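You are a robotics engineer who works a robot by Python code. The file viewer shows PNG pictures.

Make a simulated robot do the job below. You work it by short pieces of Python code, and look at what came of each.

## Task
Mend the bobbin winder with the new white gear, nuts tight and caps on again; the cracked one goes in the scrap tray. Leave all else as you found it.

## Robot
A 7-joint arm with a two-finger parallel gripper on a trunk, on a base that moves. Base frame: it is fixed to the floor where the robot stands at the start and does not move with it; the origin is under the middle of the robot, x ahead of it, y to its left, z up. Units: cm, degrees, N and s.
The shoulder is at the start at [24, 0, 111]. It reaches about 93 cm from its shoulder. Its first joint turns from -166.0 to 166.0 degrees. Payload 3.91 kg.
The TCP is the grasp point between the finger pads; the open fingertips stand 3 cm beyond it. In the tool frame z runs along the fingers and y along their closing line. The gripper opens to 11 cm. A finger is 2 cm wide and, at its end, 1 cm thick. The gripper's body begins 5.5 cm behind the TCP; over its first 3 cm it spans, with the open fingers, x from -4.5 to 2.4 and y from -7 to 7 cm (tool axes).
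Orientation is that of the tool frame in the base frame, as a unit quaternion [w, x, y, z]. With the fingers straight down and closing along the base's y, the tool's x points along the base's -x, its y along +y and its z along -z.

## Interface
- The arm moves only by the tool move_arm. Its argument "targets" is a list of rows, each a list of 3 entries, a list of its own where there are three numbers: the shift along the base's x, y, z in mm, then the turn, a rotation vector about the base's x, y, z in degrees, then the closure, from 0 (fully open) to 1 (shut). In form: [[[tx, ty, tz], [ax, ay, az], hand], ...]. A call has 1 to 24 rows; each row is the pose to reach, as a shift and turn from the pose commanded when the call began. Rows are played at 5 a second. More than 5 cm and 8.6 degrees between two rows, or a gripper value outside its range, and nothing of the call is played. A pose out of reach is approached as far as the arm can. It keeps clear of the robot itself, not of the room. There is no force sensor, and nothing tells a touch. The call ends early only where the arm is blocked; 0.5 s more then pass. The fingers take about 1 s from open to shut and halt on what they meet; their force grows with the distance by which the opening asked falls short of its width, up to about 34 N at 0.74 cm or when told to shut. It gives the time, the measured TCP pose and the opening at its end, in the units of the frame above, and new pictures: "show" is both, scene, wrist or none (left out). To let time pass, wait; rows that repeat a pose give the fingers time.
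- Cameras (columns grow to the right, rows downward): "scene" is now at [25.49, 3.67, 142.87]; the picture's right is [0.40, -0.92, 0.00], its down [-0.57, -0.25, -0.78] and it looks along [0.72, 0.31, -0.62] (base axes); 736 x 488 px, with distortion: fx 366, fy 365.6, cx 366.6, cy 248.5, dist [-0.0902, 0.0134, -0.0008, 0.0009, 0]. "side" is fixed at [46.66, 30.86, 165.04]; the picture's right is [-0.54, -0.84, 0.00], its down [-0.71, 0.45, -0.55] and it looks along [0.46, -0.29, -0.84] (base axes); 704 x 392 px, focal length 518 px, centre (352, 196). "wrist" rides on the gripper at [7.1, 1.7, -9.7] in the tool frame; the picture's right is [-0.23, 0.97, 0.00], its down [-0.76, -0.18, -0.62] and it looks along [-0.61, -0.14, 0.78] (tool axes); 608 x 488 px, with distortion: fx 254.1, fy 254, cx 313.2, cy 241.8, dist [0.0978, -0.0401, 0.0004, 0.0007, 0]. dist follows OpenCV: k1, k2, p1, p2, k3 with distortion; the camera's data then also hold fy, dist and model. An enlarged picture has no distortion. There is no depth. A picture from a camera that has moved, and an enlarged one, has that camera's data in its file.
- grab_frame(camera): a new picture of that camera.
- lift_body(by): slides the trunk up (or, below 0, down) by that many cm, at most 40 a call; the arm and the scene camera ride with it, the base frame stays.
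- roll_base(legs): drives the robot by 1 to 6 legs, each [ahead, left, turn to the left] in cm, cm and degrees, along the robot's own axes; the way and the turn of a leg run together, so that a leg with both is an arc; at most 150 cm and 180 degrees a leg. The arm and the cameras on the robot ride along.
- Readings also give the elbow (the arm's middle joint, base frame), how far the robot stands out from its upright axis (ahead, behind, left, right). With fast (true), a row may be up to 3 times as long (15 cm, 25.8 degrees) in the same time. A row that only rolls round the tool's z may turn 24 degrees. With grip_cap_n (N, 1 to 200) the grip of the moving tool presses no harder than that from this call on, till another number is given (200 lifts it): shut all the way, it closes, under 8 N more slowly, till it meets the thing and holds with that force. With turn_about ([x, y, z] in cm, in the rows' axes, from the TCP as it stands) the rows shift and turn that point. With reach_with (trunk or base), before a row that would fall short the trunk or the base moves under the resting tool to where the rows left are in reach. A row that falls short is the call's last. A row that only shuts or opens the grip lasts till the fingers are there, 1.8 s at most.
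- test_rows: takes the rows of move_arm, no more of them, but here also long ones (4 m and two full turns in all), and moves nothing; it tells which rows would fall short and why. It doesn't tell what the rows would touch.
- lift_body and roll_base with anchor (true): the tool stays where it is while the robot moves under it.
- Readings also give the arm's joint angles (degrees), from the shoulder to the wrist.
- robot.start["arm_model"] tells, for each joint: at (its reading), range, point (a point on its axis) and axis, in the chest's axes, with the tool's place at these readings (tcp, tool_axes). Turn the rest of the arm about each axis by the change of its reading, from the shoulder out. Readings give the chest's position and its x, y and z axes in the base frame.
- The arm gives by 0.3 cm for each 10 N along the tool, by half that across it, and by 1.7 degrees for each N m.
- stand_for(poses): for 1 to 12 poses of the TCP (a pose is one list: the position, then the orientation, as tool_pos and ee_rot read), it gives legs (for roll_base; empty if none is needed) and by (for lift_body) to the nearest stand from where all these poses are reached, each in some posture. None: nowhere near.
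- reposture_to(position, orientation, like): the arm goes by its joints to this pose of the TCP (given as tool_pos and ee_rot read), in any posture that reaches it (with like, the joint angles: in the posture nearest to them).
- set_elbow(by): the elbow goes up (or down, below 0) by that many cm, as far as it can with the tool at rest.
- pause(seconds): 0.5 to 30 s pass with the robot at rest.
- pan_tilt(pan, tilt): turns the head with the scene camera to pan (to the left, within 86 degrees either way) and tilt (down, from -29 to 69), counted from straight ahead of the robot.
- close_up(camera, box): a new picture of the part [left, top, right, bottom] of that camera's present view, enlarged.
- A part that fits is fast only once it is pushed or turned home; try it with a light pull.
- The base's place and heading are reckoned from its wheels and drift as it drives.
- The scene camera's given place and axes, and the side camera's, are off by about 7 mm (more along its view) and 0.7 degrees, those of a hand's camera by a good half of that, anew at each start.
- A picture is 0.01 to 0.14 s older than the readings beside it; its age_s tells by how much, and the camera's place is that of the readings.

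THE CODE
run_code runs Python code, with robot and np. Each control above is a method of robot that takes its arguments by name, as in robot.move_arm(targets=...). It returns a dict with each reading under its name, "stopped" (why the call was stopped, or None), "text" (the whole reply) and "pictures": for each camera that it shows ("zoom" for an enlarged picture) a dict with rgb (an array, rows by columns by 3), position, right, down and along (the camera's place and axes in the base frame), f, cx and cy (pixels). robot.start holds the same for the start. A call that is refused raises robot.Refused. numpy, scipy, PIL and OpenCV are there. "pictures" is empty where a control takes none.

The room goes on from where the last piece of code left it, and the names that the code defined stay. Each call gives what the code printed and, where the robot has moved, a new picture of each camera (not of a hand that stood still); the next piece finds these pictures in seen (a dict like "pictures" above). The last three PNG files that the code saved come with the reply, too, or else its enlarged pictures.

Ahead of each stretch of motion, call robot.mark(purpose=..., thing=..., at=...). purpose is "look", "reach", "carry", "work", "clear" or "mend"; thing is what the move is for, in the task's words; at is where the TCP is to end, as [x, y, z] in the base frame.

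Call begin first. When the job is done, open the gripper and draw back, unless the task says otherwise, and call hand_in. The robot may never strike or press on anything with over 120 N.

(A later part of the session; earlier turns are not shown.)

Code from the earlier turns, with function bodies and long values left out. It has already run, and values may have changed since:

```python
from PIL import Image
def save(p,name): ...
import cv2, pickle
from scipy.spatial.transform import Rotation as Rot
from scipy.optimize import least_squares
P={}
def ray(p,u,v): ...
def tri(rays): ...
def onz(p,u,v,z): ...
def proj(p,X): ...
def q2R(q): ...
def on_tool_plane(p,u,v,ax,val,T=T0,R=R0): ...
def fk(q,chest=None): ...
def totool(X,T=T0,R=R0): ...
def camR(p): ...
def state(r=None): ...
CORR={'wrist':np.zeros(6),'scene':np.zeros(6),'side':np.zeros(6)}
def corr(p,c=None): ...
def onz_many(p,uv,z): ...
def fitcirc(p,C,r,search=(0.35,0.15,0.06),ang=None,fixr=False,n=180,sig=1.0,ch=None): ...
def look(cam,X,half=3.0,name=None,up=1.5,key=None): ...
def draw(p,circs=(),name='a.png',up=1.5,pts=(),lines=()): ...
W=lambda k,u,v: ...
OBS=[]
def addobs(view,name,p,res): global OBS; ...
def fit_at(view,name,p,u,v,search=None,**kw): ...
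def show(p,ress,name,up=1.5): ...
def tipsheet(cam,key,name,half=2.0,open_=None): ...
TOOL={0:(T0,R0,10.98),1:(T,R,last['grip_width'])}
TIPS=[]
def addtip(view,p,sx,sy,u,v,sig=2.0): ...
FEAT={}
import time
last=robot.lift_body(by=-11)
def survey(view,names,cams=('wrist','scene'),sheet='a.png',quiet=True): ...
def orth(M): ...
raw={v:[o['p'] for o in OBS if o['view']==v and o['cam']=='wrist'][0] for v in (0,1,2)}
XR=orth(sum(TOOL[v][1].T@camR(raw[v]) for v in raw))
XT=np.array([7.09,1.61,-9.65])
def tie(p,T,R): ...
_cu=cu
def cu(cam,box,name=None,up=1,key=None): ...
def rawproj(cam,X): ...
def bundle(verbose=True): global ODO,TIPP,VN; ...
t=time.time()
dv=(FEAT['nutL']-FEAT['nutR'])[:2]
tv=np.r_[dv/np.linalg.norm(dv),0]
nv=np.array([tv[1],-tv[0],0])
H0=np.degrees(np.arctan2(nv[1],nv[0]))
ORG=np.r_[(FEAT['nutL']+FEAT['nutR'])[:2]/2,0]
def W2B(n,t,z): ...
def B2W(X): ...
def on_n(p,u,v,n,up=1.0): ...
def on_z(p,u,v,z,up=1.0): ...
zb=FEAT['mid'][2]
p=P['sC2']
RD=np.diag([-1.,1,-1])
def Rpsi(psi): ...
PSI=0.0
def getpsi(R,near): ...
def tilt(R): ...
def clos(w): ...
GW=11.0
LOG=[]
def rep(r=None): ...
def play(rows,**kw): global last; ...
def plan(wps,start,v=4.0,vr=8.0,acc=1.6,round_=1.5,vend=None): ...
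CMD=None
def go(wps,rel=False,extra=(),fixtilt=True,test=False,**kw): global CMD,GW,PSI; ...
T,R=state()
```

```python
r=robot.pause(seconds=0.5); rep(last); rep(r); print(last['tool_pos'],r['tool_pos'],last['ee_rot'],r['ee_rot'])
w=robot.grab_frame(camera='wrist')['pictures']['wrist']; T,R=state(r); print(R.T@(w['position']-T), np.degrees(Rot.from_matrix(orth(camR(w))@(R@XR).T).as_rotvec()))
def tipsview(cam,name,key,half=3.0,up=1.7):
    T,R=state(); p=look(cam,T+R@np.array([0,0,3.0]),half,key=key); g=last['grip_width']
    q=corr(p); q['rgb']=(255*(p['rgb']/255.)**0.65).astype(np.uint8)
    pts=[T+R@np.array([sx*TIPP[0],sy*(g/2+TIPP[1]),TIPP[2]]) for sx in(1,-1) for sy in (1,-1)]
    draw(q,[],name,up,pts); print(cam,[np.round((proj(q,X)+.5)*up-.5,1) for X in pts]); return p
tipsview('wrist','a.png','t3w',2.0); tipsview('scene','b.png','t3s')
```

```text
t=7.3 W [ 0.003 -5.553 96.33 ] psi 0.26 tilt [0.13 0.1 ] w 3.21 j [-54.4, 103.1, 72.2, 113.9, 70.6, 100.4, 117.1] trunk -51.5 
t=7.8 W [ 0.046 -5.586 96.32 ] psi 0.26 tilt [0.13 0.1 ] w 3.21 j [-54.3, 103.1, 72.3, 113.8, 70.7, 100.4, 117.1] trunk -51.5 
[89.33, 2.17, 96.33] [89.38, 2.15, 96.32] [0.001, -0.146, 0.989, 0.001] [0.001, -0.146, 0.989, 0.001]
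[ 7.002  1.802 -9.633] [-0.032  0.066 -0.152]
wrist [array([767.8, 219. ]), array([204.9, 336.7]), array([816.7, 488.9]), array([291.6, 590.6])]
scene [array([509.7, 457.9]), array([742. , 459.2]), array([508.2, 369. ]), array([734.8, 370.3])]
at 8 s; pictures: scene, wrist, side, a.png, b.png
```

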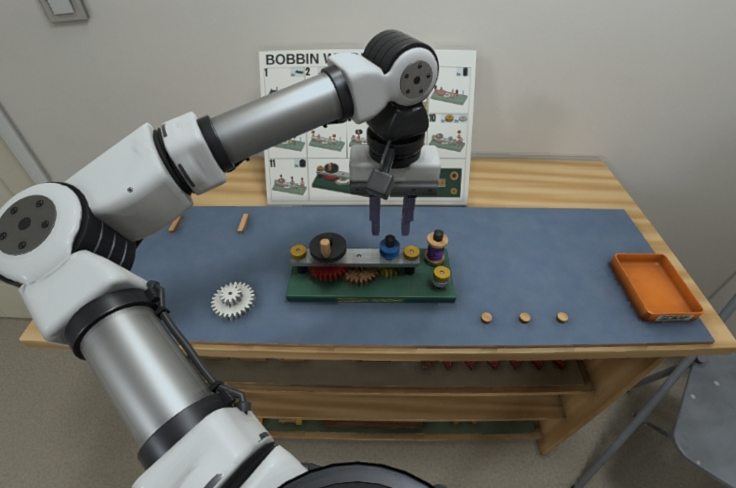

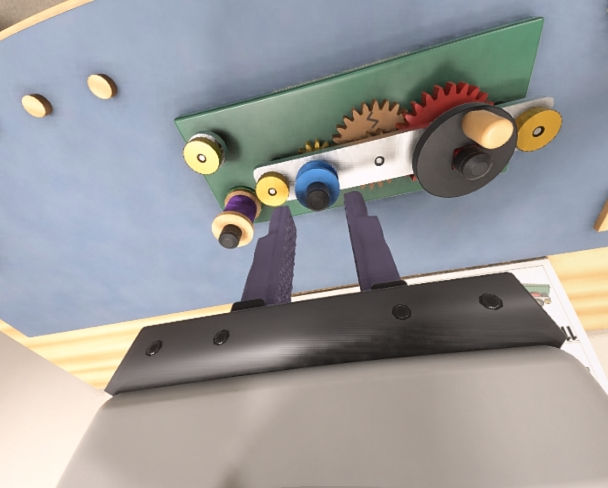

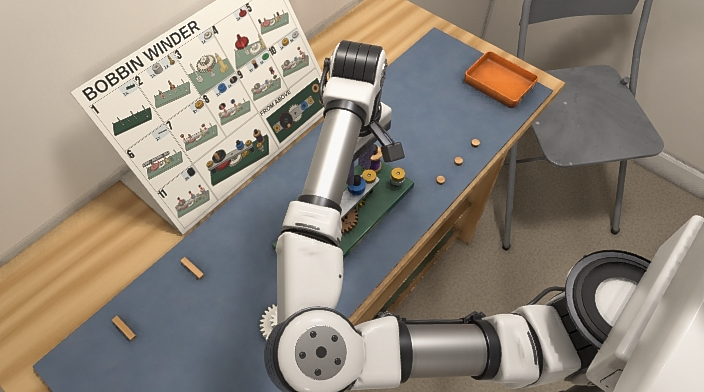

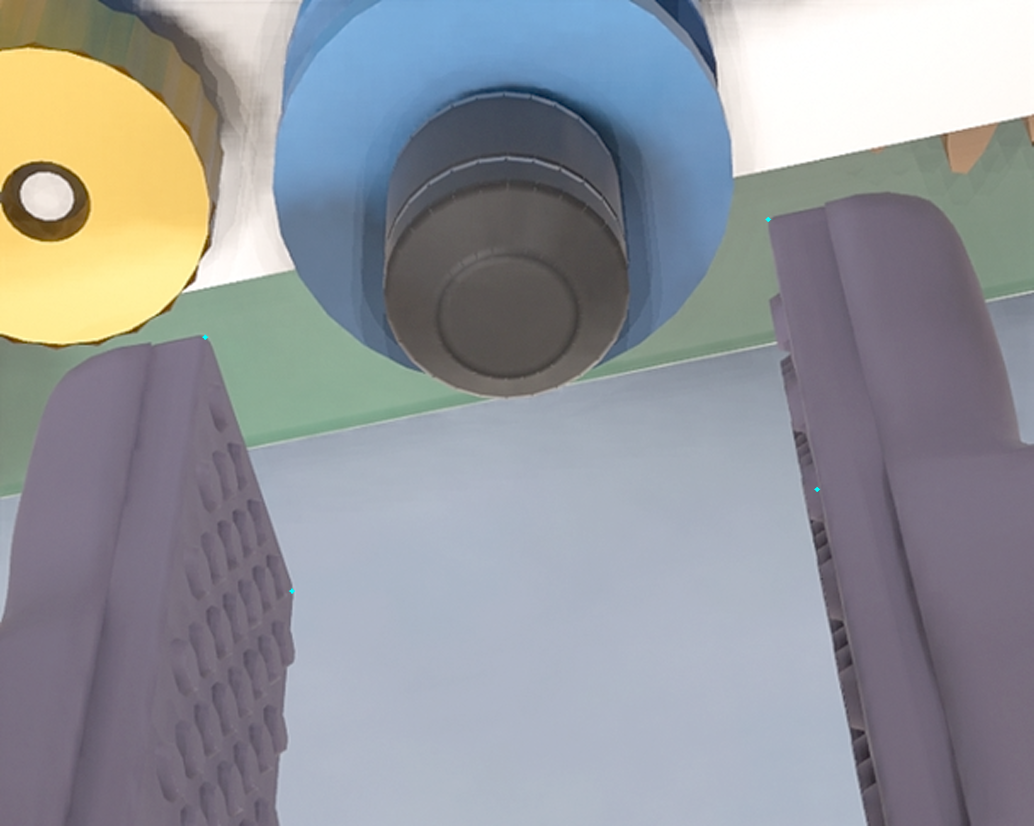

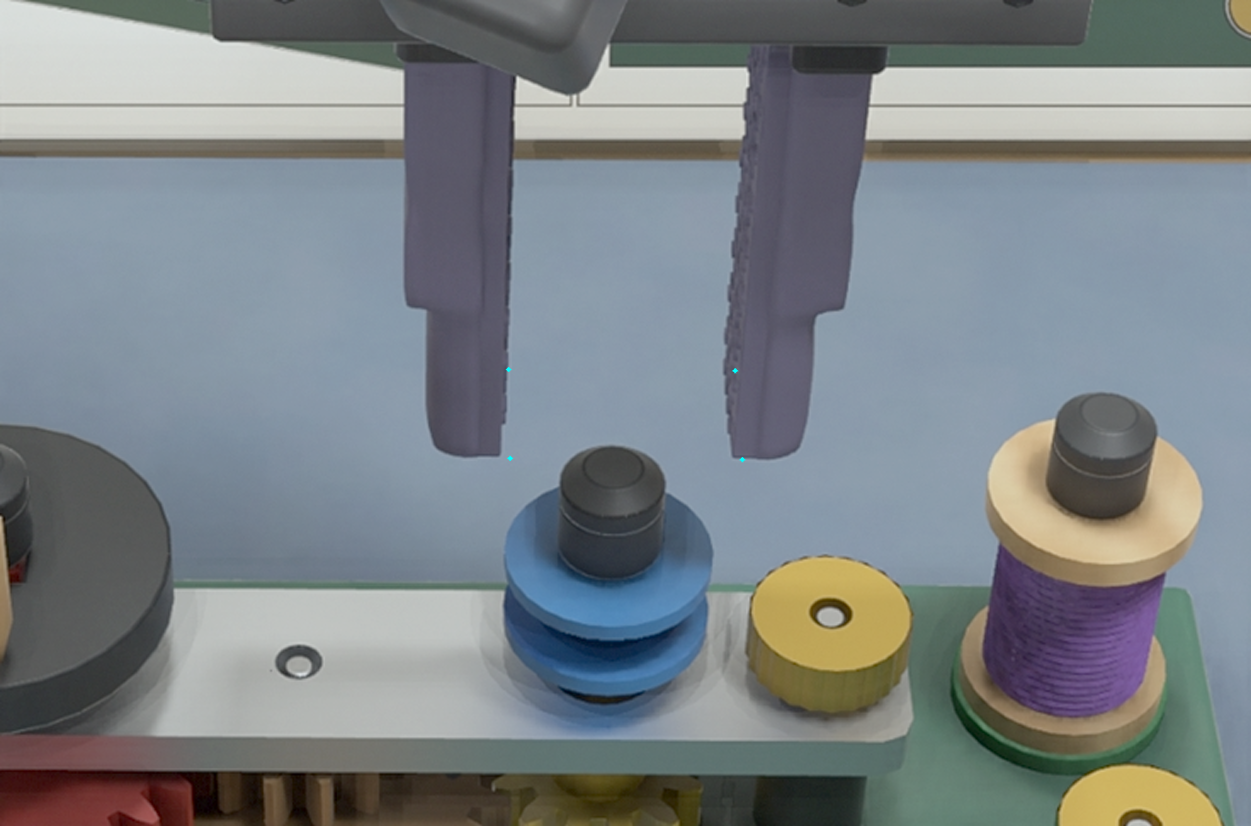

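```python
last=r; T,R=state(); TOOL[3]=(T,R,last['grip_width'])
survey(3,list(FEAT),sheet=None)
tipsview('wrist',None,'t3w',2.0); tipsview('scene',None,'t3s')
f=lambda x:(x+.5)/1.7-.5
addtip(3,P['t3w'],1,1,f(769),f(219)); addtip(3,P['t3w'],1,-1,f(206),f(337)); addtip(3,P['t3w'],-1,-1,f(293),f(590))
bundle()
for v in VN: print(v,VN[v])
for n in FEAT: print(n,B2W(FEAT[n]))
```

```text
wrist bob d [ 0.068 -0.125] dr 0.002 frac 0.84 rms 0.007 
wrist crank d [ 0.04  -0.127] dr 0.023 frac 0.73 rms 0.007 
wrist d1 d [ 0.066 -0.182] dr 0.002 frac 1.00 rms 0.005 
wrist d2 d [ 0.072 -0.204] dr 0.004 frac 1.00 rms 0.006 
wrist mid d [ 0.071 -0.124] dr 0.008 frac 1.00 rms 0.002 
wrist nutL d [ 0.058 -0.12 ] dr -0.003 frac 0.91 rms 0.006 
wrist nutR d [ 0.075 -0.139] dr -0.000 frac 0.97 rms 0.007 
wrist nutT d [ 0.073 -0.15 ] dr 0.003 frac 1.00 rms 0.003 
wrist spool d [ 0.098 -0.154] dr 0.006 frac 0.89 rms 0.007 
scene bob d [0.063 0.064] dr -0.004 frac 0.81 rms 0.007 
scene crank d [0.059 0.076] dr -0.001 frac 0.77 rms 0.013 
scene d1 d [0.08 0.04] dr -0.002 frac 0.99 rms 0.007 
scene d2 d [0.085 0.039] dr -0.000 frac 0.98 rms 0.008 
scene d3 d [0.089 0.03 ] dr 0.002 frac 0.99 rms 0.010 
scene mid d [0.075 0.07 ] dr 0.002 frac 0.93 rms 0.007 
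scene nutL d [0.058 0.072] dr -0.005 frac 0.97 rms 0.009 
scene nutR d [0.067 0.05 ] dr -0.005 frac 0.91 rms 0.008 
scene nutT d [0.071 0.054] dr 0.001 frac 0.99 rms 0.006 
scene spool d [0.082 0.058] dr 0.001 frac 0.86 rms 0.007 
wrist [array([767.8, 219. ]), array([204.9, 336.7]), array([816.7, 488.9]), array([291.6, 590.6])]
scene [array([510.3, 457.7]), array([742.1, 459. ]), array([508.7, 369.1]), array([734.9, 370.3])]
cost 23.245596132748815 351 112
wrist [-0.253 -0.36  -1.398  0.135 -0.201  0.177] +- [0.031 0.039 0.056 0.116 0.101 0.077]
scene [ 0.483 -0.174  0.312  0.261 -0.271  0.09 ] +- [0.122 0.126 0.105 0.119 0.123 0.095]
side [0.1   0.095 0.586 0.142 0.368 0.081] +- [0.24  0.205 0.183 0.129 0.159 0.084]
odo [ 0.058 -0.257 -0.018] tip [0.956 0.082 2.97 ]
bob [89.311  2.13  90.491  1.594] +- [0.041 0.03  0.067]
crank [86.588 11.319 90.354  2.872] +- [0.048 0.045 0.074]
d1 [ 85.39  -14.586  83.606   0.791] +- [0.047 0.031 0.078]
d2 [ 87.089 -20.336  83.629   0.789] +- [0.051 0.037 0.081]
d3 [ 88.79  -26.088  83.645   0.789] +- [0.057 0.047 0.087]
mid [87.954  6.729 87.942  0.369] +- [0.047 0.038 0.074]
nutL [85.229 15.937 89.124  1.226] +- [0.053 0.054 0.079]
nutR [90.303 -1.229 89.174  1.228] +- [0.042 0.027 0.067]
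nutT [88.635 -6.521 87.786  1.226] +- [0.041 0.025 0.068]
spool [94.138 -4.683 89.291  1.696] +- [0.045 0.026 0.067]
(0, 'scene') [ 0.029  0.013 -0.008  0.015 -0.018  0.059]
(0, 'wrist') [-0.003 -0.002 -0.001  0.    -0.004 -0.022]
(1, 'scene') [ 0.004  0.016 -0.005 -0.019  0.002 -0.002]
(1, 'wrist') [ 0.001 -0.003 -0.047 -0.033 -0.018 -0.011]
(2, 'scene') [-0.018 -0.015  0.009  0.     0.009 -0.029]
(2, 'wrist') [ 0.015 -0.02   0.062 -0.011 -0.001  0.028]
(3, 'scene') [-0.009 -0.015  0.008  0.003  0.005 -0.022]
(3, 'wrist') [-0.013  0.025 -0.004  0.047  0.023 -0.004]
bob [-0.026 -5.585 90.491]
crank [-0.022  3.998 90.354]
d1 [ -8.542 -20.495  83.606]
d2 [ -8.55  -26.49   83.629]
d3 [ -8.557 -32.489  83.645]
mid [-0.018 -0.791 87.942]
nutL [-0.01   8.813 89.124]
nutR [-0.031 -9.088 89.174]
nutT [ -3.137 -13.686  87.786]
spool [  2.662 -13.491  89.291]
at 8 s; pictures: 187_zoom.png, 189_zoom.png, 191_zoom.png
```

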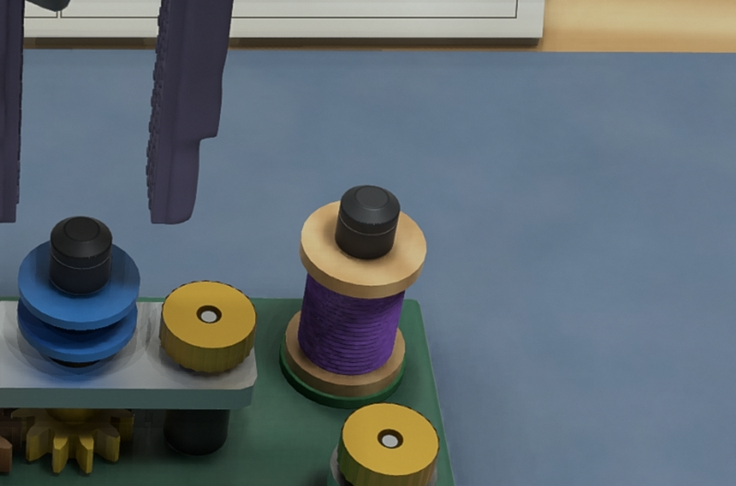

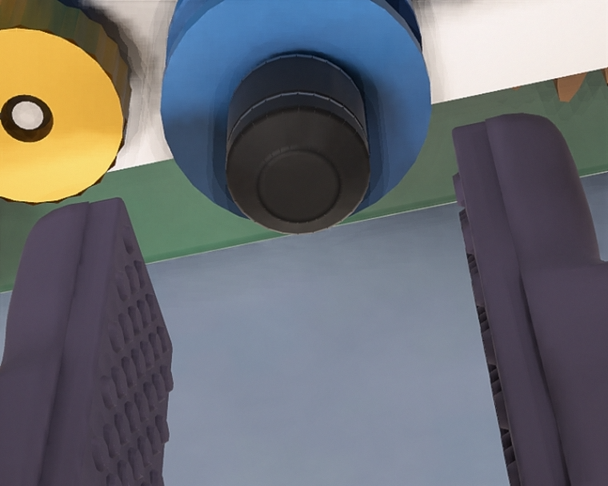

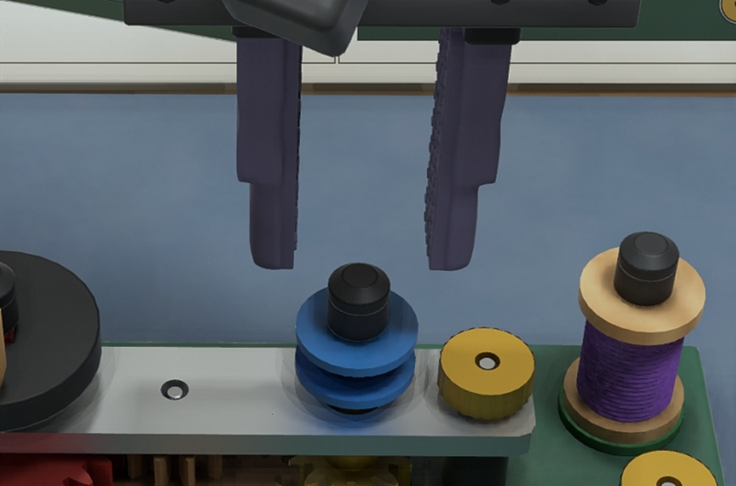

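```python
LEVEL=[('d1','d2'),('d2','d3'),('nutL','nutR')]
# level the feature map: remove the small common tilt
for n in ('nutL','nutR'): pass
src=None
def locate(names,cam='wrist',sheet=None,verbose=True,prior=(0.08,0.15)):
    """pose correction of this camera from known circles; sets FIX[cam]"""
    obs=[];tiles=[]
    for n in names:
        f=FEAT[n]; p=look(cam,f[:3],max(f[3]*1.5,1.5))
        if p is None: continue
        q=corr(p); res=fitcirc(q,f[:3],f[3],search=(0.2,0.08,0.05) if f[3]<0.5 else (0.3,0.12,0.06),fixr=True)
        ok=res is not None and res['frac']>0.35 and res['rms']<0.016 and abs(res['r']-f[3])<0.03
        if ok: obs.append((n,q,res))
        if sheet:
            im=cv2.resize(draw(q,[(res['C'],res['r'])] if res else [],None,1.0),(304,243),interpolation=cv2.INTER_AREA); cv2.putText(im,n+('' if ok else ' X'),(4,16),0,0.5,(255,255,0),1); tiles.append(im)
    if sheet and tiles: Image.fromarray(np.hstack(tiles)).save(sheet)
    if not obs: print('no features'); FIX[cam]=None; return None
    piv=obs[0][1]['T'] if cam=='wrist' else obs[0][1]['position']
    def f_(x):
        out=[]
        for n,q,res in obs:
            q2=applyfix(q,(x,piv)); F=FEAT[n]; d=np.linalg.norm(F[:3]-q2['position']); z=(F[:3]-q2['position'])@q2['along']
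            out+=list((proj(q2,F[:3])-res['uv'])*z/q['f']/0.012)+[(F[3]-res['r']*d/np.linalg.norm(res['C']-q['position']))/0.012]
        return np.r_[out,x[:3]/prior[0],x[3:]/prior[1]]
    s=least_squares(f_,np.zeros(6),loss='soft_l1',f_scale=2.0); FIX[cam]=(s.x,piv); FIXT[cam]=last['clock']
    if verbose: print('locate',cam,[o[0] for o in obs],'d(n,t,z)',B2W(ORG+s.x[:3]),'rot',s.x[3:],'rms %.2f'%np.sqrt(np.mean(s.fun[:-6]**2)))
    if cam=='wrist':
        T=piv+s.x[:3]; R=Rot.from_rotvec(np.radians(s.x[3:])).as_matrix()@obs[0][1]['R']
        if verbose: print('   tool seen at',B2W(T),'tips',B2W(T+R[:,2]*3),'psi %.2f'%getpsi(R,PSI),'tilt',np.round(tilt(R),2))
        return T,R
FIX={'wrist':None,'scene':None,'side':None}; FIXT={}
def applyfix(q,fx):
    x,piv=fx; Rm=Rot.from_rotvec(np.radians(x[3:])).as_matrix(); q=dict(q)
    q['position']=piv+x[:3]+Rm@(q['position']-piv)
    for a in('right','down','along'): q[a]=Rm@q[a]
    if 'T' in q: q['T']=piv+x[:3]+Rm@(q['T']-piv); q['R']=Rm@q['R']
    return q
def fx(p):
    q=corr(p)
    if FIX[p['cam']] is not None and FIXT.get(p['cam'])==last['clock']: q=applyfix(q,FIX[p['cam']])
    return q
def measure(cam,Cw,r,half=None,name=None,up=1.5,**kw):
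    C=W2B(*Cw); p=look(cam,C,half or max(1.5*r,1.5)); q=fx(p); res=fitcirc(q,C,r,**kw)
    if name: draw(q,[(res['C'],res['r'])] if res else [(C,r)],name,up)
    if res is None: print('no fit'); return None
    res['W']=B2W(res['C']); res['q']=q; s='%s circle %s r %.3f frac %.2f rms %.3f'%(cam,res['W'],res['r'],res['frac'],res['rms'])
    if cam=='wrist': res['tool']=q['R'].T@(res['C']-q['T']); s+=' in tool %s'%res['tool']
    print(s); return res
locate(['nutL','nutR','nutT','mid','spool','d1','d2','bob'])
locate(['nutL','nutR','nutT','mid','spool','d1','d2','d3'],'scene')
a=measure('wrist',(-.03,-5.585,92.0),0.8,name='a.png',search=(0.08,0.05),fixr=True)
b=measure('scene',(-.03,-5.585,92.0),0.8,name='b.png',search=(0.1,0.05),fixr=True)
print(B2W(tri([ray(a['q'],*a['uv']),ray(b['q'],*b['uv'])])[0]))
c=measure('wrist',(-.03,-5.585,90.72),0.8,search=(0.1,0.05),fixr=True,ang=[(H0+100,H0+260)])
d=measure('scene',(-.03,-5.585,90.72),0.8,search=(0.1,0.05),fixr=True,ang=[(H0+100,H0+260)])
print(B2W(tri([ray(c['q'],*c['uv']),ray(d['q'],*d['uv'])])[0]))
```

```text
locate wrist ['nutL', 'nutR', 'nutT', 'mid', 'spool', 'd1', 'd2', 'bob'] d(n,t,z) [-0.007  0.028 -0.005] rot [0.048 0.03  0.006] rms 0.18
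   tool seen at [ 0.039 -5.558 96.315] tips [ 0.043 -5.55  93.315] psi 0.19 tilt [0.08 0.15]
locate scene ['nutL', 'nutR', 'nutT', 'mid', 'spool', 'd1', 'd2', 'd3'] d(n,t,z) [-0.01  -0.007  0.01 ] rot [ 0.005  0.006 -0.029] rms 0.30
wrist circle [-0.064 -5.569 92.   ] r 0.794 frac 0.86 rms 0.007 in tool [ 0.109 -0.022  4.315]
scene circle [-0.082 -5.576 92.   ] r 0.798 frac 0.69 rms 0.011
[-0.042 -5.576 91.961]
wrist circle [-0.032 -5.572 90.72 ] r 0.804 frac 0.98 rms 0.010 in tool [ 0.079 -0.028  5.595]
scene circle [-0.042 -5.594 90.72 ] r 0.780 frac 0.88 rms 0.009
[-0.018 -5.585 90.694]
at 8 s; pictures: a.png, b.png
```

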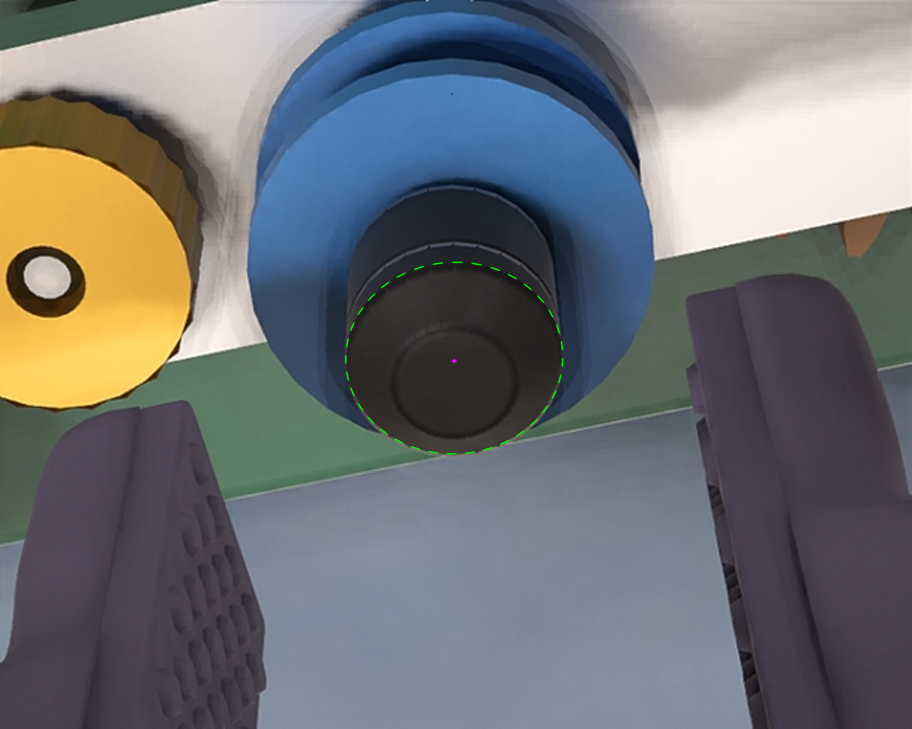

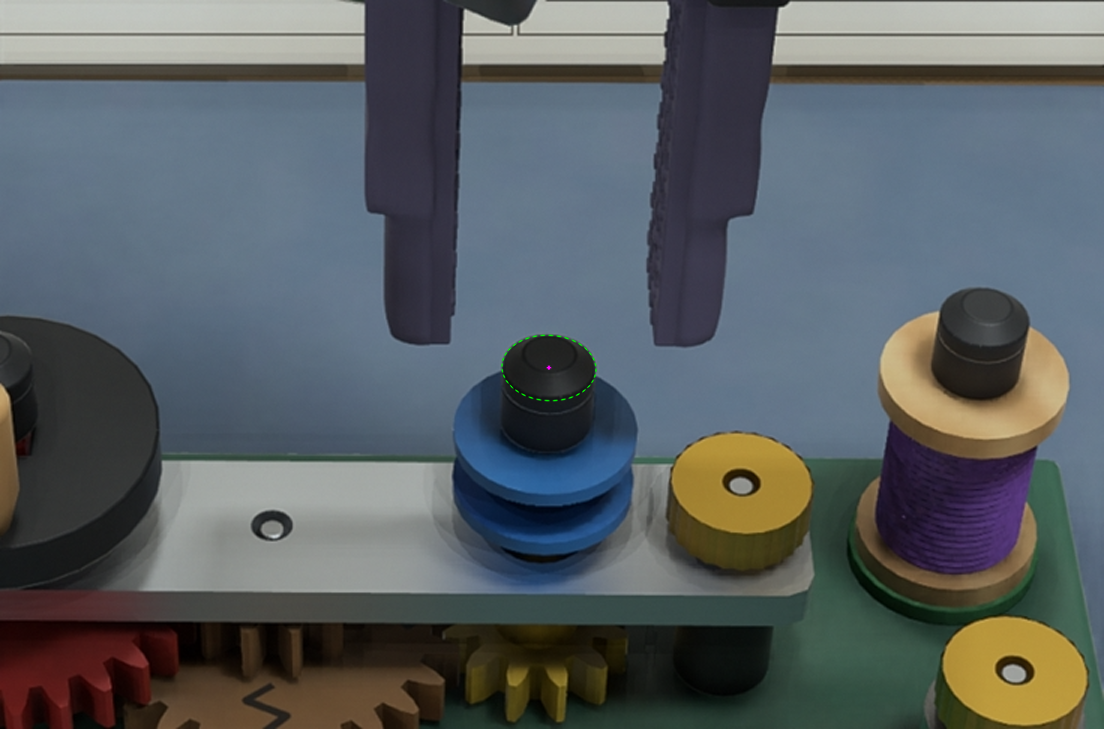

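```python
def grip(w=0.0,**kw):
    global GW
    play([[[0,0,0],[0,0,0],clos(w)]],**kw); GW=w; rep()
def settle():
    global last
    last=robot.pause(seconds=0.5); rep()
robot.mark(purpose='reach',thing='cap on the bobbin',at=list(W2B(-.03,-5.59,93.82)))
go([(-0.025,-5.60,93.83,0,2.5)],v=1.5)
grip(0)
locate(['nutL','nutR','nutT','mid','spool','d1','bob'])
tipsview('wrist','a.png','t',2.0); tipsview('scene','b.png','t')
```

```text
3 rows; t=8.9 W [ 0.041 -5.532 93.93 ] psi 0.02 tilt [ 0.1  -0.13] w 2.53 j [-54.7, 101.2, 74.6, 115.6, 73.1, 98.6, 117.0] trunk -51.5 
t=9.7 W [ 0.045 -5.554 93.95 ] psi 0.02 tilt [ 0.1  -0.13] w 1.49 j [-54.7, 101.2, 74.6, 115.6, 73.1, 98.6, 117.0] trunk -51.5 
locate wrist ['nutL', 'nutR', 'nutT', 'mid', 'spool', 'd1'] d(n,t,z) [-0.048 -0.023 -0.104] rot [-0.02   0.019 -0.087] rms 0.20
   tool seen at [-0.003 -5.577 93.846] tips [ 0.    -5.582 90.846] psi -0.14 tilt [ 0.06 -0.1 ]
wrist [array([620.2, 250. ]), array([345.5, 307.7]), array([679.5, 515.3]), array([423.2, 565.1])]
scene [array([570.9, 456.7]), array([681.2, 457.4]), array([568.7, 367.8]), array([676.3, 368.5])]
at 10 s; pictures: scene, wrist, side, a.png, b.png
```

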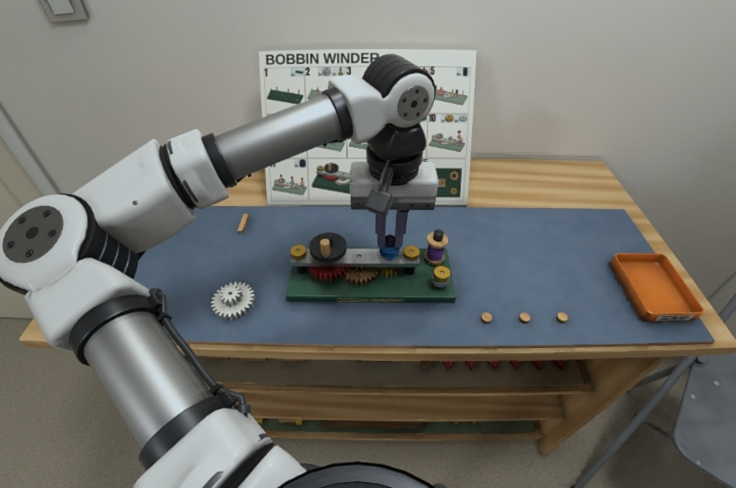

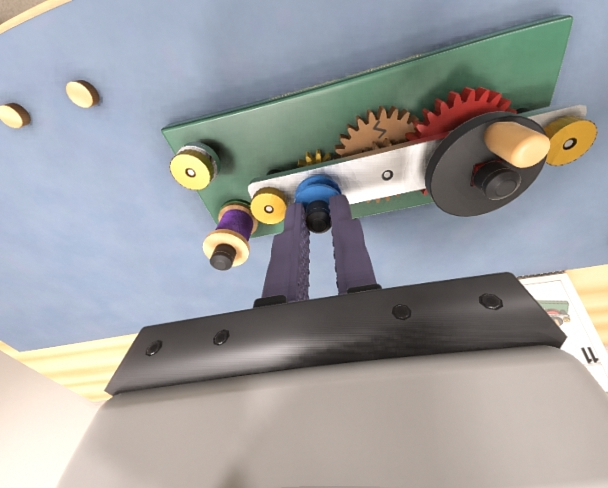

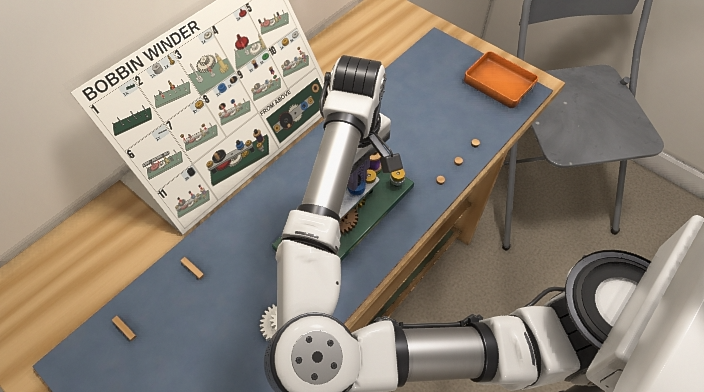

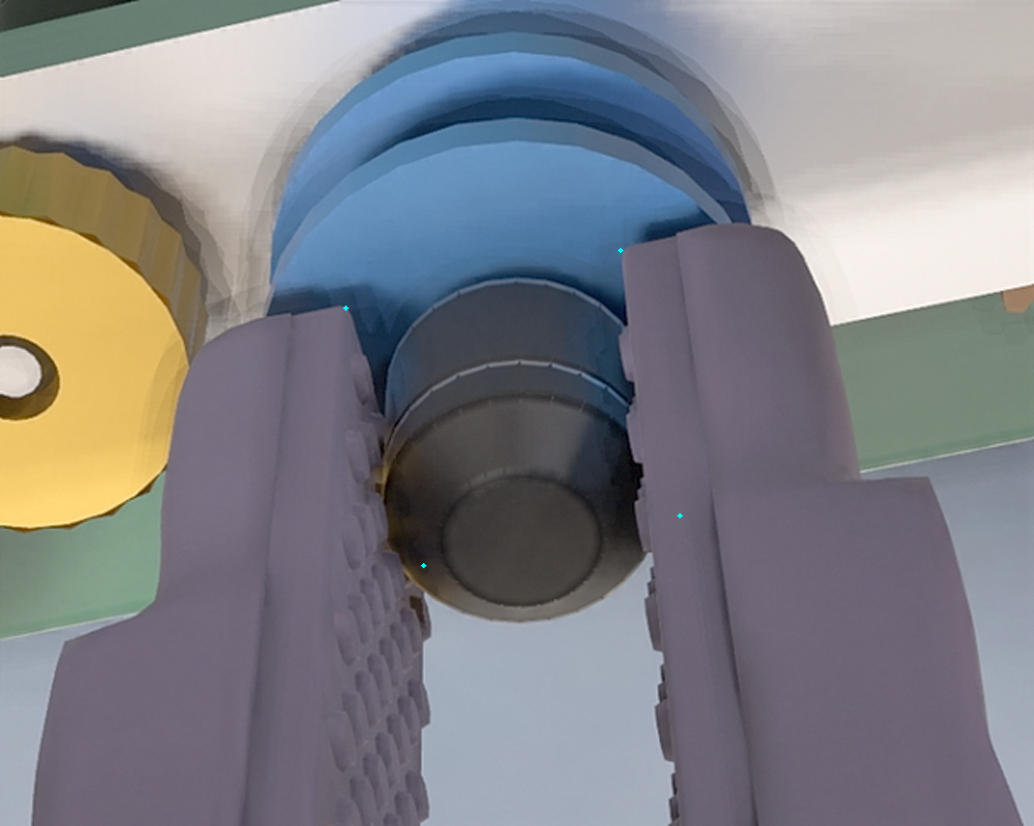

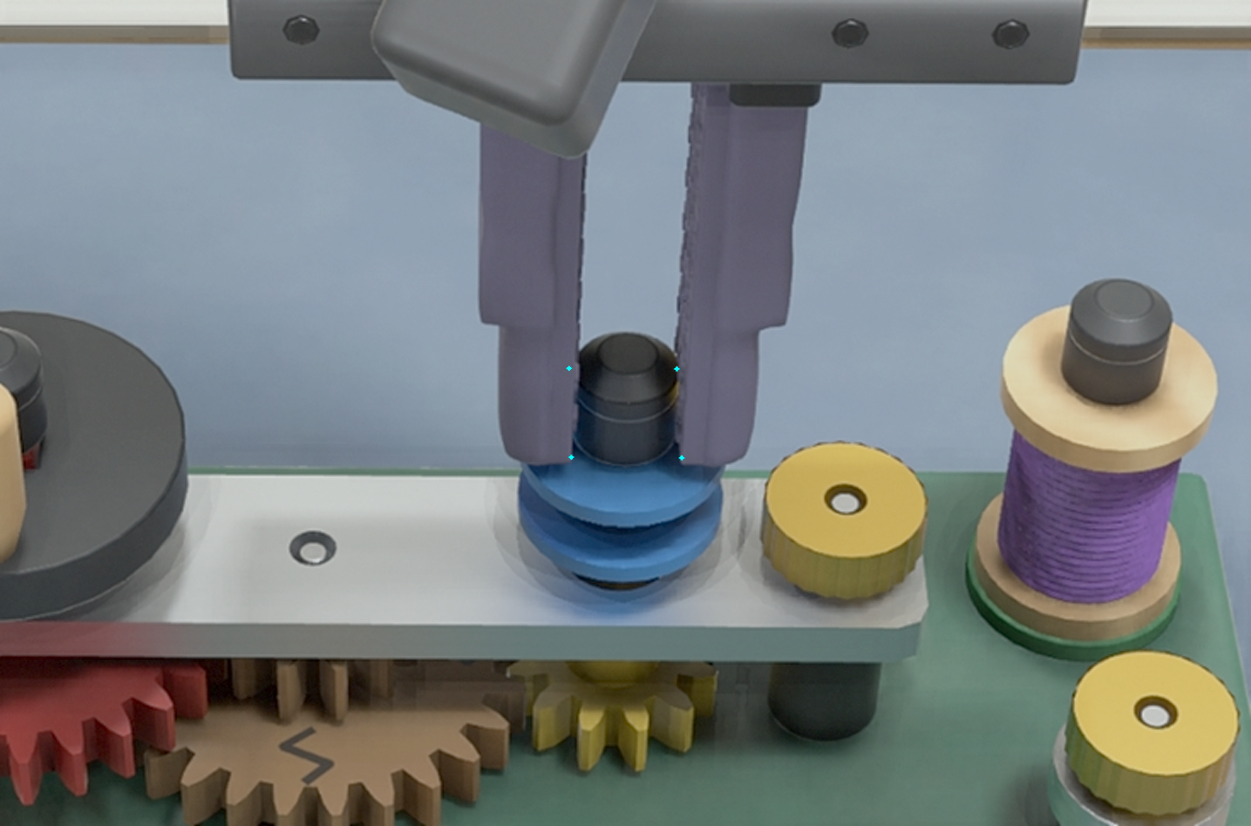

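```python
def inhand(zt,r,xy=(0,0),name=None,ang=None,half=None,**kw):
    """circle of the held part at tool depth zt"""
    T,R=state(); p=look('wrist',T+R@np.array([xy[0],xy[1],zt]),half or max(1.5*r,1.5)); q=corr(p)
    # express camera in a frame where the tool is exactly vertical
    Rt=q['R']; Rv=RD; q2=dict(q); q2['position']=Rv@Rt.T@(q['position']-q['T'])
    for a in('right','down','along'): q2[a]=Rv@Rt.T@q[a]
    res=fitcirc(q2,Rv@np.array([xy[0],xy[1],zt]),r,ang=ang,**kw)
    if name: draw(q2,[(res['C'],res['r'])] if res else [],name)
    if res is None: print('no fit'); return None
    res['tool']=Rv@res['C']; res['q']=q2; print('in hand',res['tool'],'r %.3f frac %.2f rms %.3f'%(res['r'],res['frac'],res['rms'])); return res
FB=[(-50,50),(130,230)]
inhand(93.846-91.96,0.8,ang=[(-50,50)],search=(0.1,0.05),fixr=True); inhand(93.846-90.70,0.8,ang=[(130,230)],search=(0.1,0.05),fixr=True)
SEAT={'capB':(-0.003,-5.577,93.846,0)}
CMD=np.array([-0.003,-5.577,93.846,-0.1])
robot.mark(purpose='work',thing='cap on the bobbin',at=list(W2B(0,-5.58,96.3)))
go([(-0.003,-5.577,96.35,-0.1,0)],rel=True,v=0.5)
```

```text
in hand [ 0.016 -0.006  1.886] r 0.785 frac 1.00 rms 0.003
in hand [0.019 0.013 3.146] r 0.813 frac 1.00 rms 0.012
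6 rows; t=11.4 W [ 0.065 -5.414 96.5  ] psi 0.02 tilt [-0.02 -0.11] w 1.49 j [-54.3, 103.0, 72.1, 113.7, 70.6, 100.5, 117.5] trunk -51.5
at 11 s; pictures: scene, wrist, side, 254_zoom.png, 256_zoom.png
```

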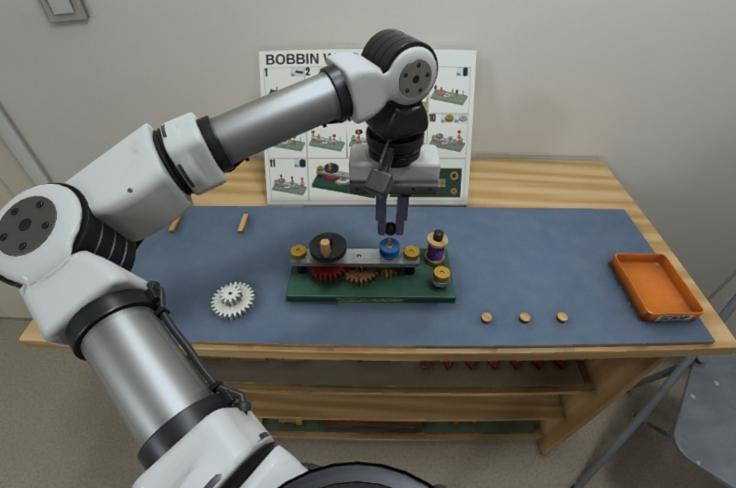

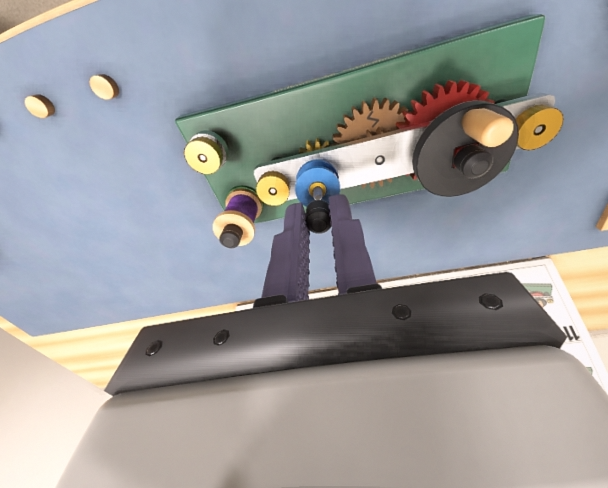

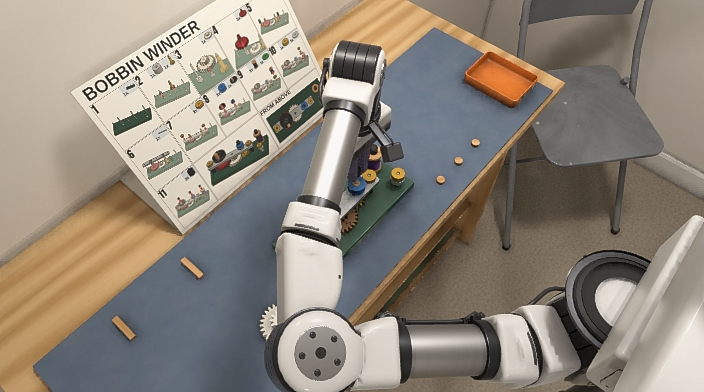

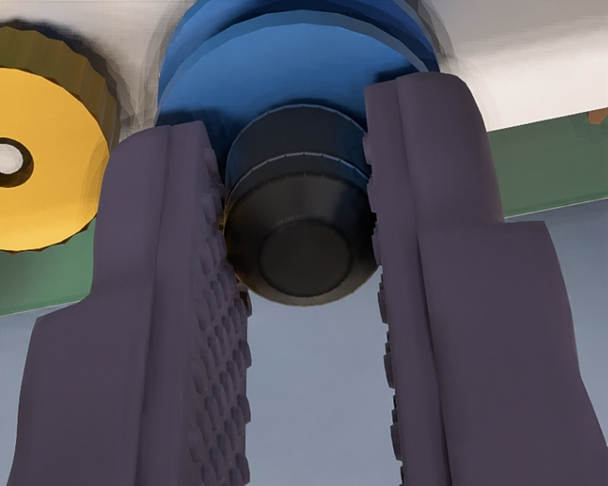

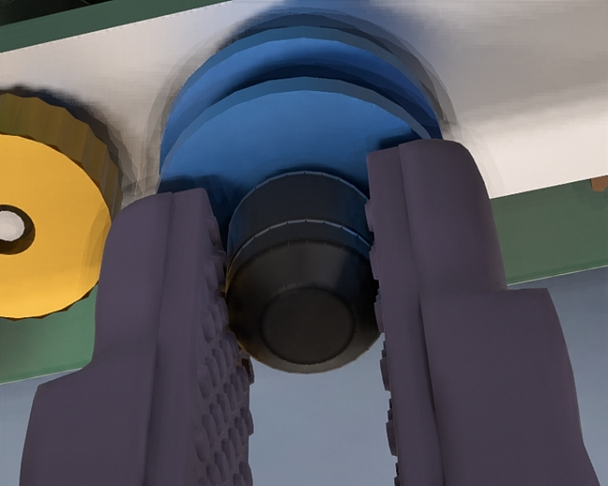

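```python
def blank(): Image.fromarray(np.zeros((8,8,3),np.uint8)).save('z.png')
ST=['nutL','nutR','nutT','mid','spool','d1','d2']
locate(ST,prior=(0.12,0.15)); locate(ST+['d3'],'scene')
inhand(1.886,0.8,ang=[(-50,50)],search=(0.1,0.05),fixr=True); inhand(3.146,0.8,ang=[(130,230)],search=(0.1,0.05),fixr=True)
look('wrist',W2B(0,-5.58,91.5),2,'a.png',1.5,key='t'); look('scene',W2B(0,-5.58,91.5),2,'b.png',1.5,key='s')
for n in ('d1','d2','d3'):
    w=B2W(FEAT[n]); a=measure('scene',(w[0],w[1],w[2]-0.7),0.79,ang=[(H0+90,H0+210)],search=(0.2,0.08),fixr=True)
    o,d=ray(a['q'],*a['uv']); s=((FEAT[n][:2]-o[:2])@d[:2])/(d[:2]@d[:2]); print(n,'bottom z',(o+d*s)[2])
```

```text
locate wrist ['nutL', 'nutR', 'nutT', 'mid', 'spool', 'd1', 'd2'] d(n,t,z) [ 0.009 -0.145 -0.135] rot [-0.022  0.016 -0.075] rms 0.19
   tool seen at [ 0.074 -5.56  96.365] tips [ 0.074 -5.565 93.365] psi -0.12 tilt [-0.01 -0.1 ]
locate scene ['nutL', 'nutR', 'nutT', 'mid', 'spool', 'd1', 'd2', 'd3'] d(n,t,z) [-0.015 -0.004  0.018] rot [ 0.006  0.009 -0.033] rms 0.33
in hand [ 0.021 -0.006  1.886] r 0.789 frac 1.00 rms 0.003
in hand [ 0.06  -0.001  3.146] r 0.758 frac 0.90 rms 0.010
scene circle [ -8.592 -20.469  82.906] r 0.788 frac 1.00 rms 0.008
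d1 bottom z 82.83162020937152
scene circle [ -8.598 -26.457  82.929] r 0.793 frac 1.00 rms 0.008
d2 bottom z 82.85800445322374
scene circle [ -8.608 -32.431  82.945] r 0.799 frac 1.00 rms 0.009
d3 bottom z 82.85961202825797
at 11 s; pictures: a.png, b.png
```

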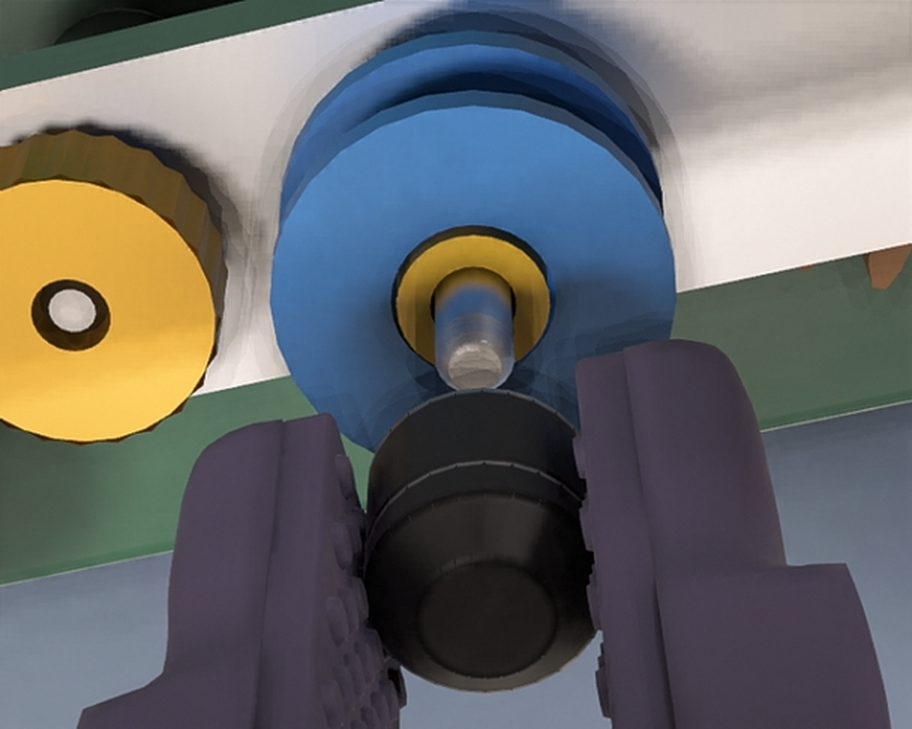

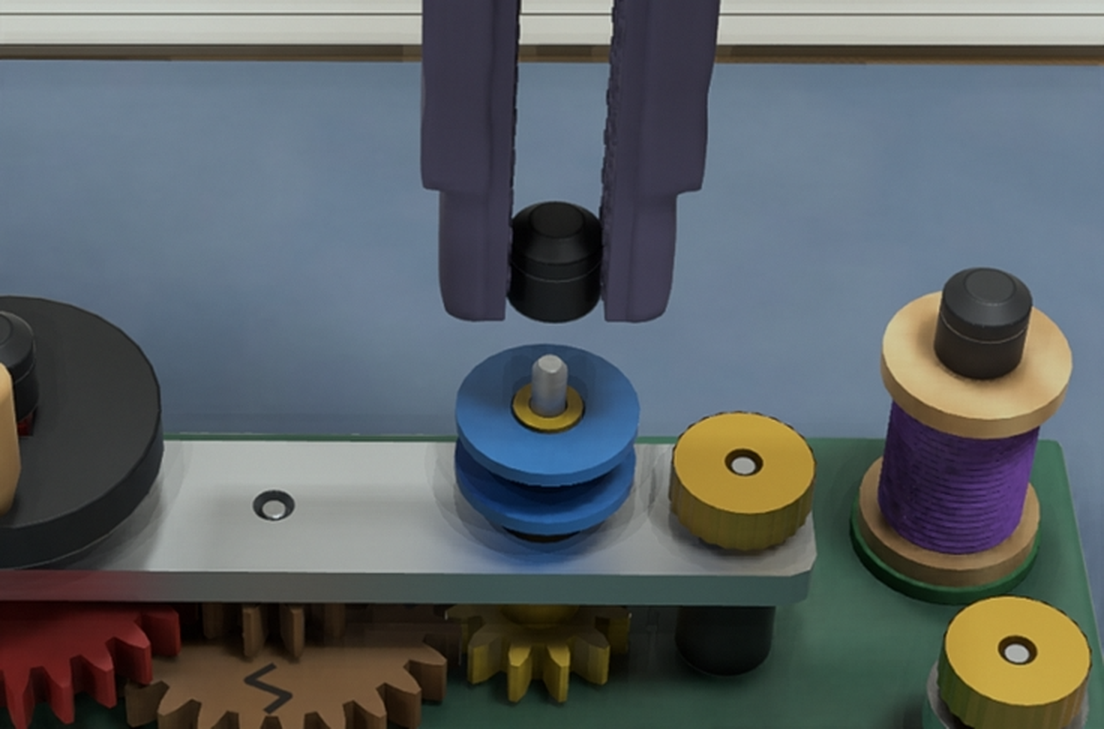

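```python
def on_n(p,u,v,n,up=1.0):
    o,d=ray(fx(p),(u+.5)/up-.5,(v+.5)/up-.5); return B2W(o+d*((n-(o-ORG)@nv)/(d@nv)))
def on_z(p,u,v,z,up=1.0): return B2W(onz(fx(p),(u+.5)/up-.5,(v+.5)/up-.5,z))
def pray(p,u,v,up=1.0): return ray(fx(p),(u+.5)/up-.5,(v+.5)/up-.5)
print('pin top',on_n(P['s'],549,362,-0.03,1.5),B2W(tri([pray(P['s'],549,362,1.5),pray(P['t'],475,364,1.5)])[0]))
MAT=82.84
CMD=np.array([0.03,-5.57,96.36,-0.1])
robot.mark(purpose='carry',thing='cap from the bobbin',at=list(W2B(0,-22,86)))
go([(0,-22,96.0,0,0),(0,-22,86.8,0,0),(0,-22,MAT+3.146,0,0,0.5)],rel=True,v=3.5,round_=3.5)
blank()
```

```text
pin top [-0.03  -5.569 91.604] [-0.116 -5.561 91.689]
13 rows; t=14.2 W [ -0.113 -21.864  86.03 ] psi 0.02 tilt [-0.02 -0.11] w 1.49 j [-30.6, 99.9, 87.0, 111.2, 79.7, 89.1, 100.0] trunk -51.5
at 14 s; pictures: scene, wrist, side, z.png
```

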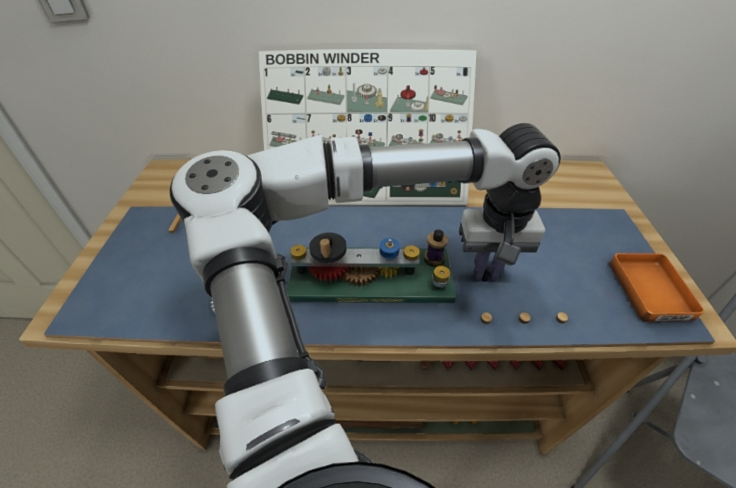

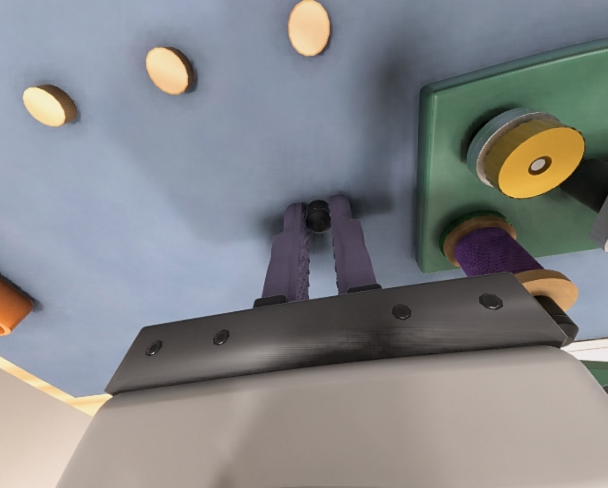

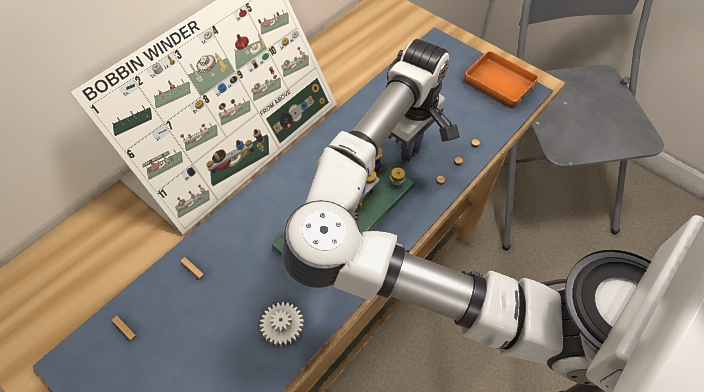

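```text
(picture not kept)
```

```python
locate(['nutT','spool','d1','d2','d3'],prior=(0.12,0.15)); locate(['nutL','nutR','nutT','mid','d1','d2','d3'],'scene')
inhand(1.886,0.8,ang=[(-50,50)],search=(0.1,0.05),fixr=True)
look('scene',W2B(0,-22,83.5),2,'b.png',1.2,key='s')
```

```text
locate wrist ['nutT', 'd1', 'd2', 'd3'] d(n,t,z) [-0.066 -0.1   -0.017] rot [-0.016 -0.016 -0.012] rms 0.11
   tool seen at [ -0.179 -21.964  86.013] tips [ -0.181 -21.967  83.013] psi -0.11 tilt [-0.03 -0.06]
locate scene ['nutL', 'nutR', 'nutT', 'mid', 'd1', 'd2', 'd3'] d(n,t,z) [-0.015 -0.001  0.015] rot [ 0.003  0.007 -0.032] rms 0.30
in hand [-0.036 -0.021  1.886] r 0.748 frac 1.00 rms 0.006
at 14 s; pictures: b.png
```

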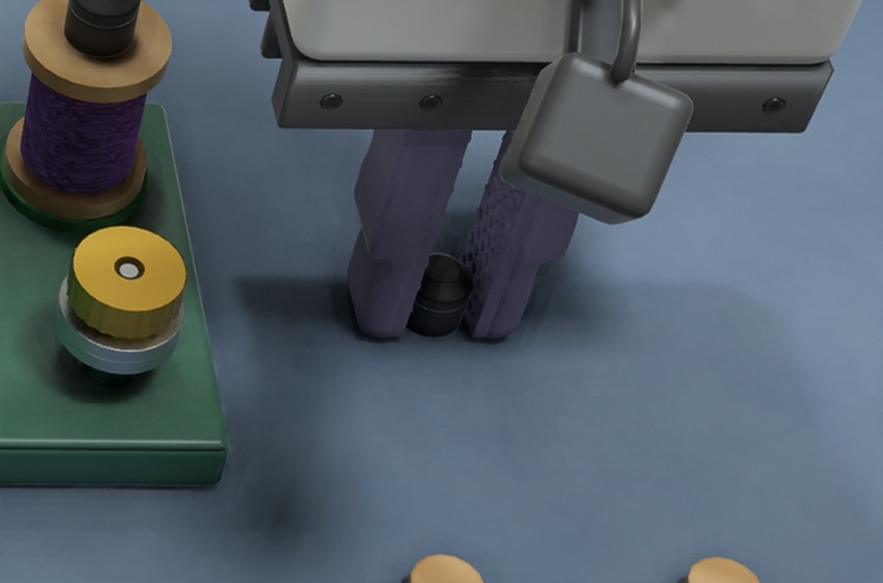

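```python
PARK={'capB':dict(cmd=CMD.copy(),seen=(-0.179,-21.964,86.013,-0.11))}
robot.mark(purpose='clear',thing='cap from the bobbin',at=list(W2B(0,-22,88)))
grip(2.6)
robot.mark(purpose='reach',thing='blue bobbin',at=list(W2B(0,-5.58,92)))
go([(0,-22,88.5,0,2.6),(0,-20.5,95.8,22,3.4),(0,-5.58,95.6,90,4.4)],rel=True,v=3.8,vr=8.3,round_=2.5)
blank()
```

```text
t=15.0 W [ -0.126 -21.871  86.04 ] psi 0.02 tilt [-0.02 -0.11] w 2.6 j [-30.6, 99.9, 87.0, 111.2, 79.7, 89.1, 100.0] trunk -51.5 
17 rows; t=19.4 W [-0.128 -5.326 95.67 ] psi 90.30 tilt [ 0.21 -0.27] w 4.41 j [-57.2, 111.2, 77.8, 114.8, 65.9, 91.3, 30.3] trunk -51.5
at 19 s; pictures: scene, wrist, side, z.png
```

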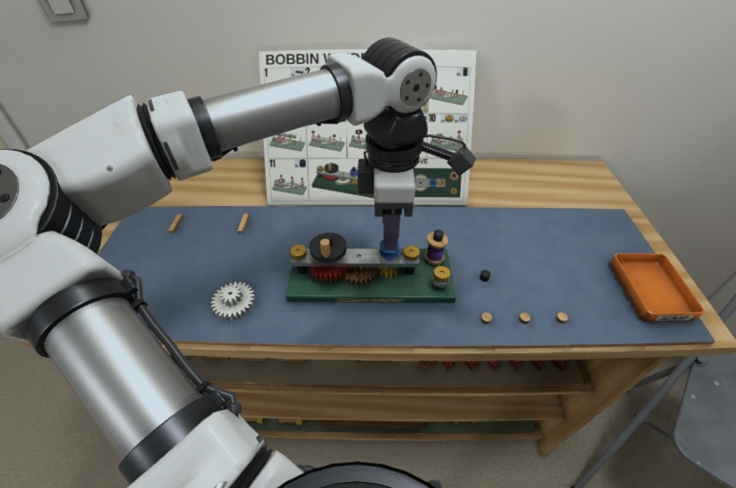

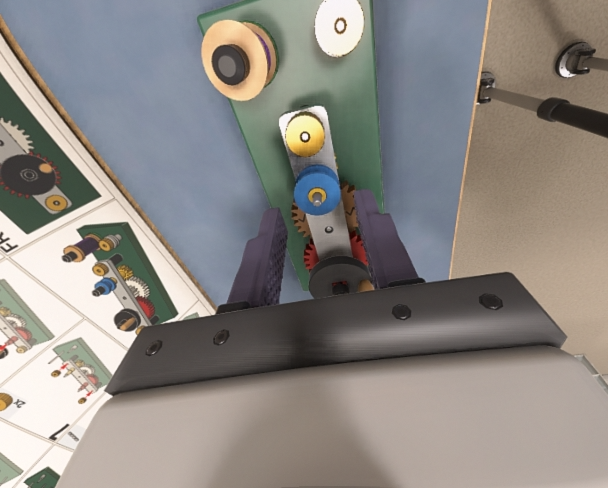

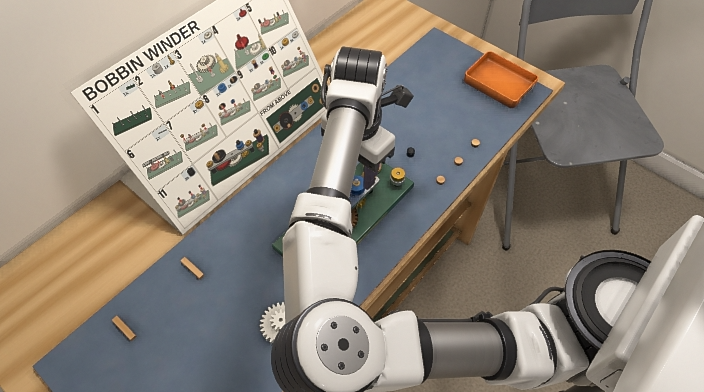

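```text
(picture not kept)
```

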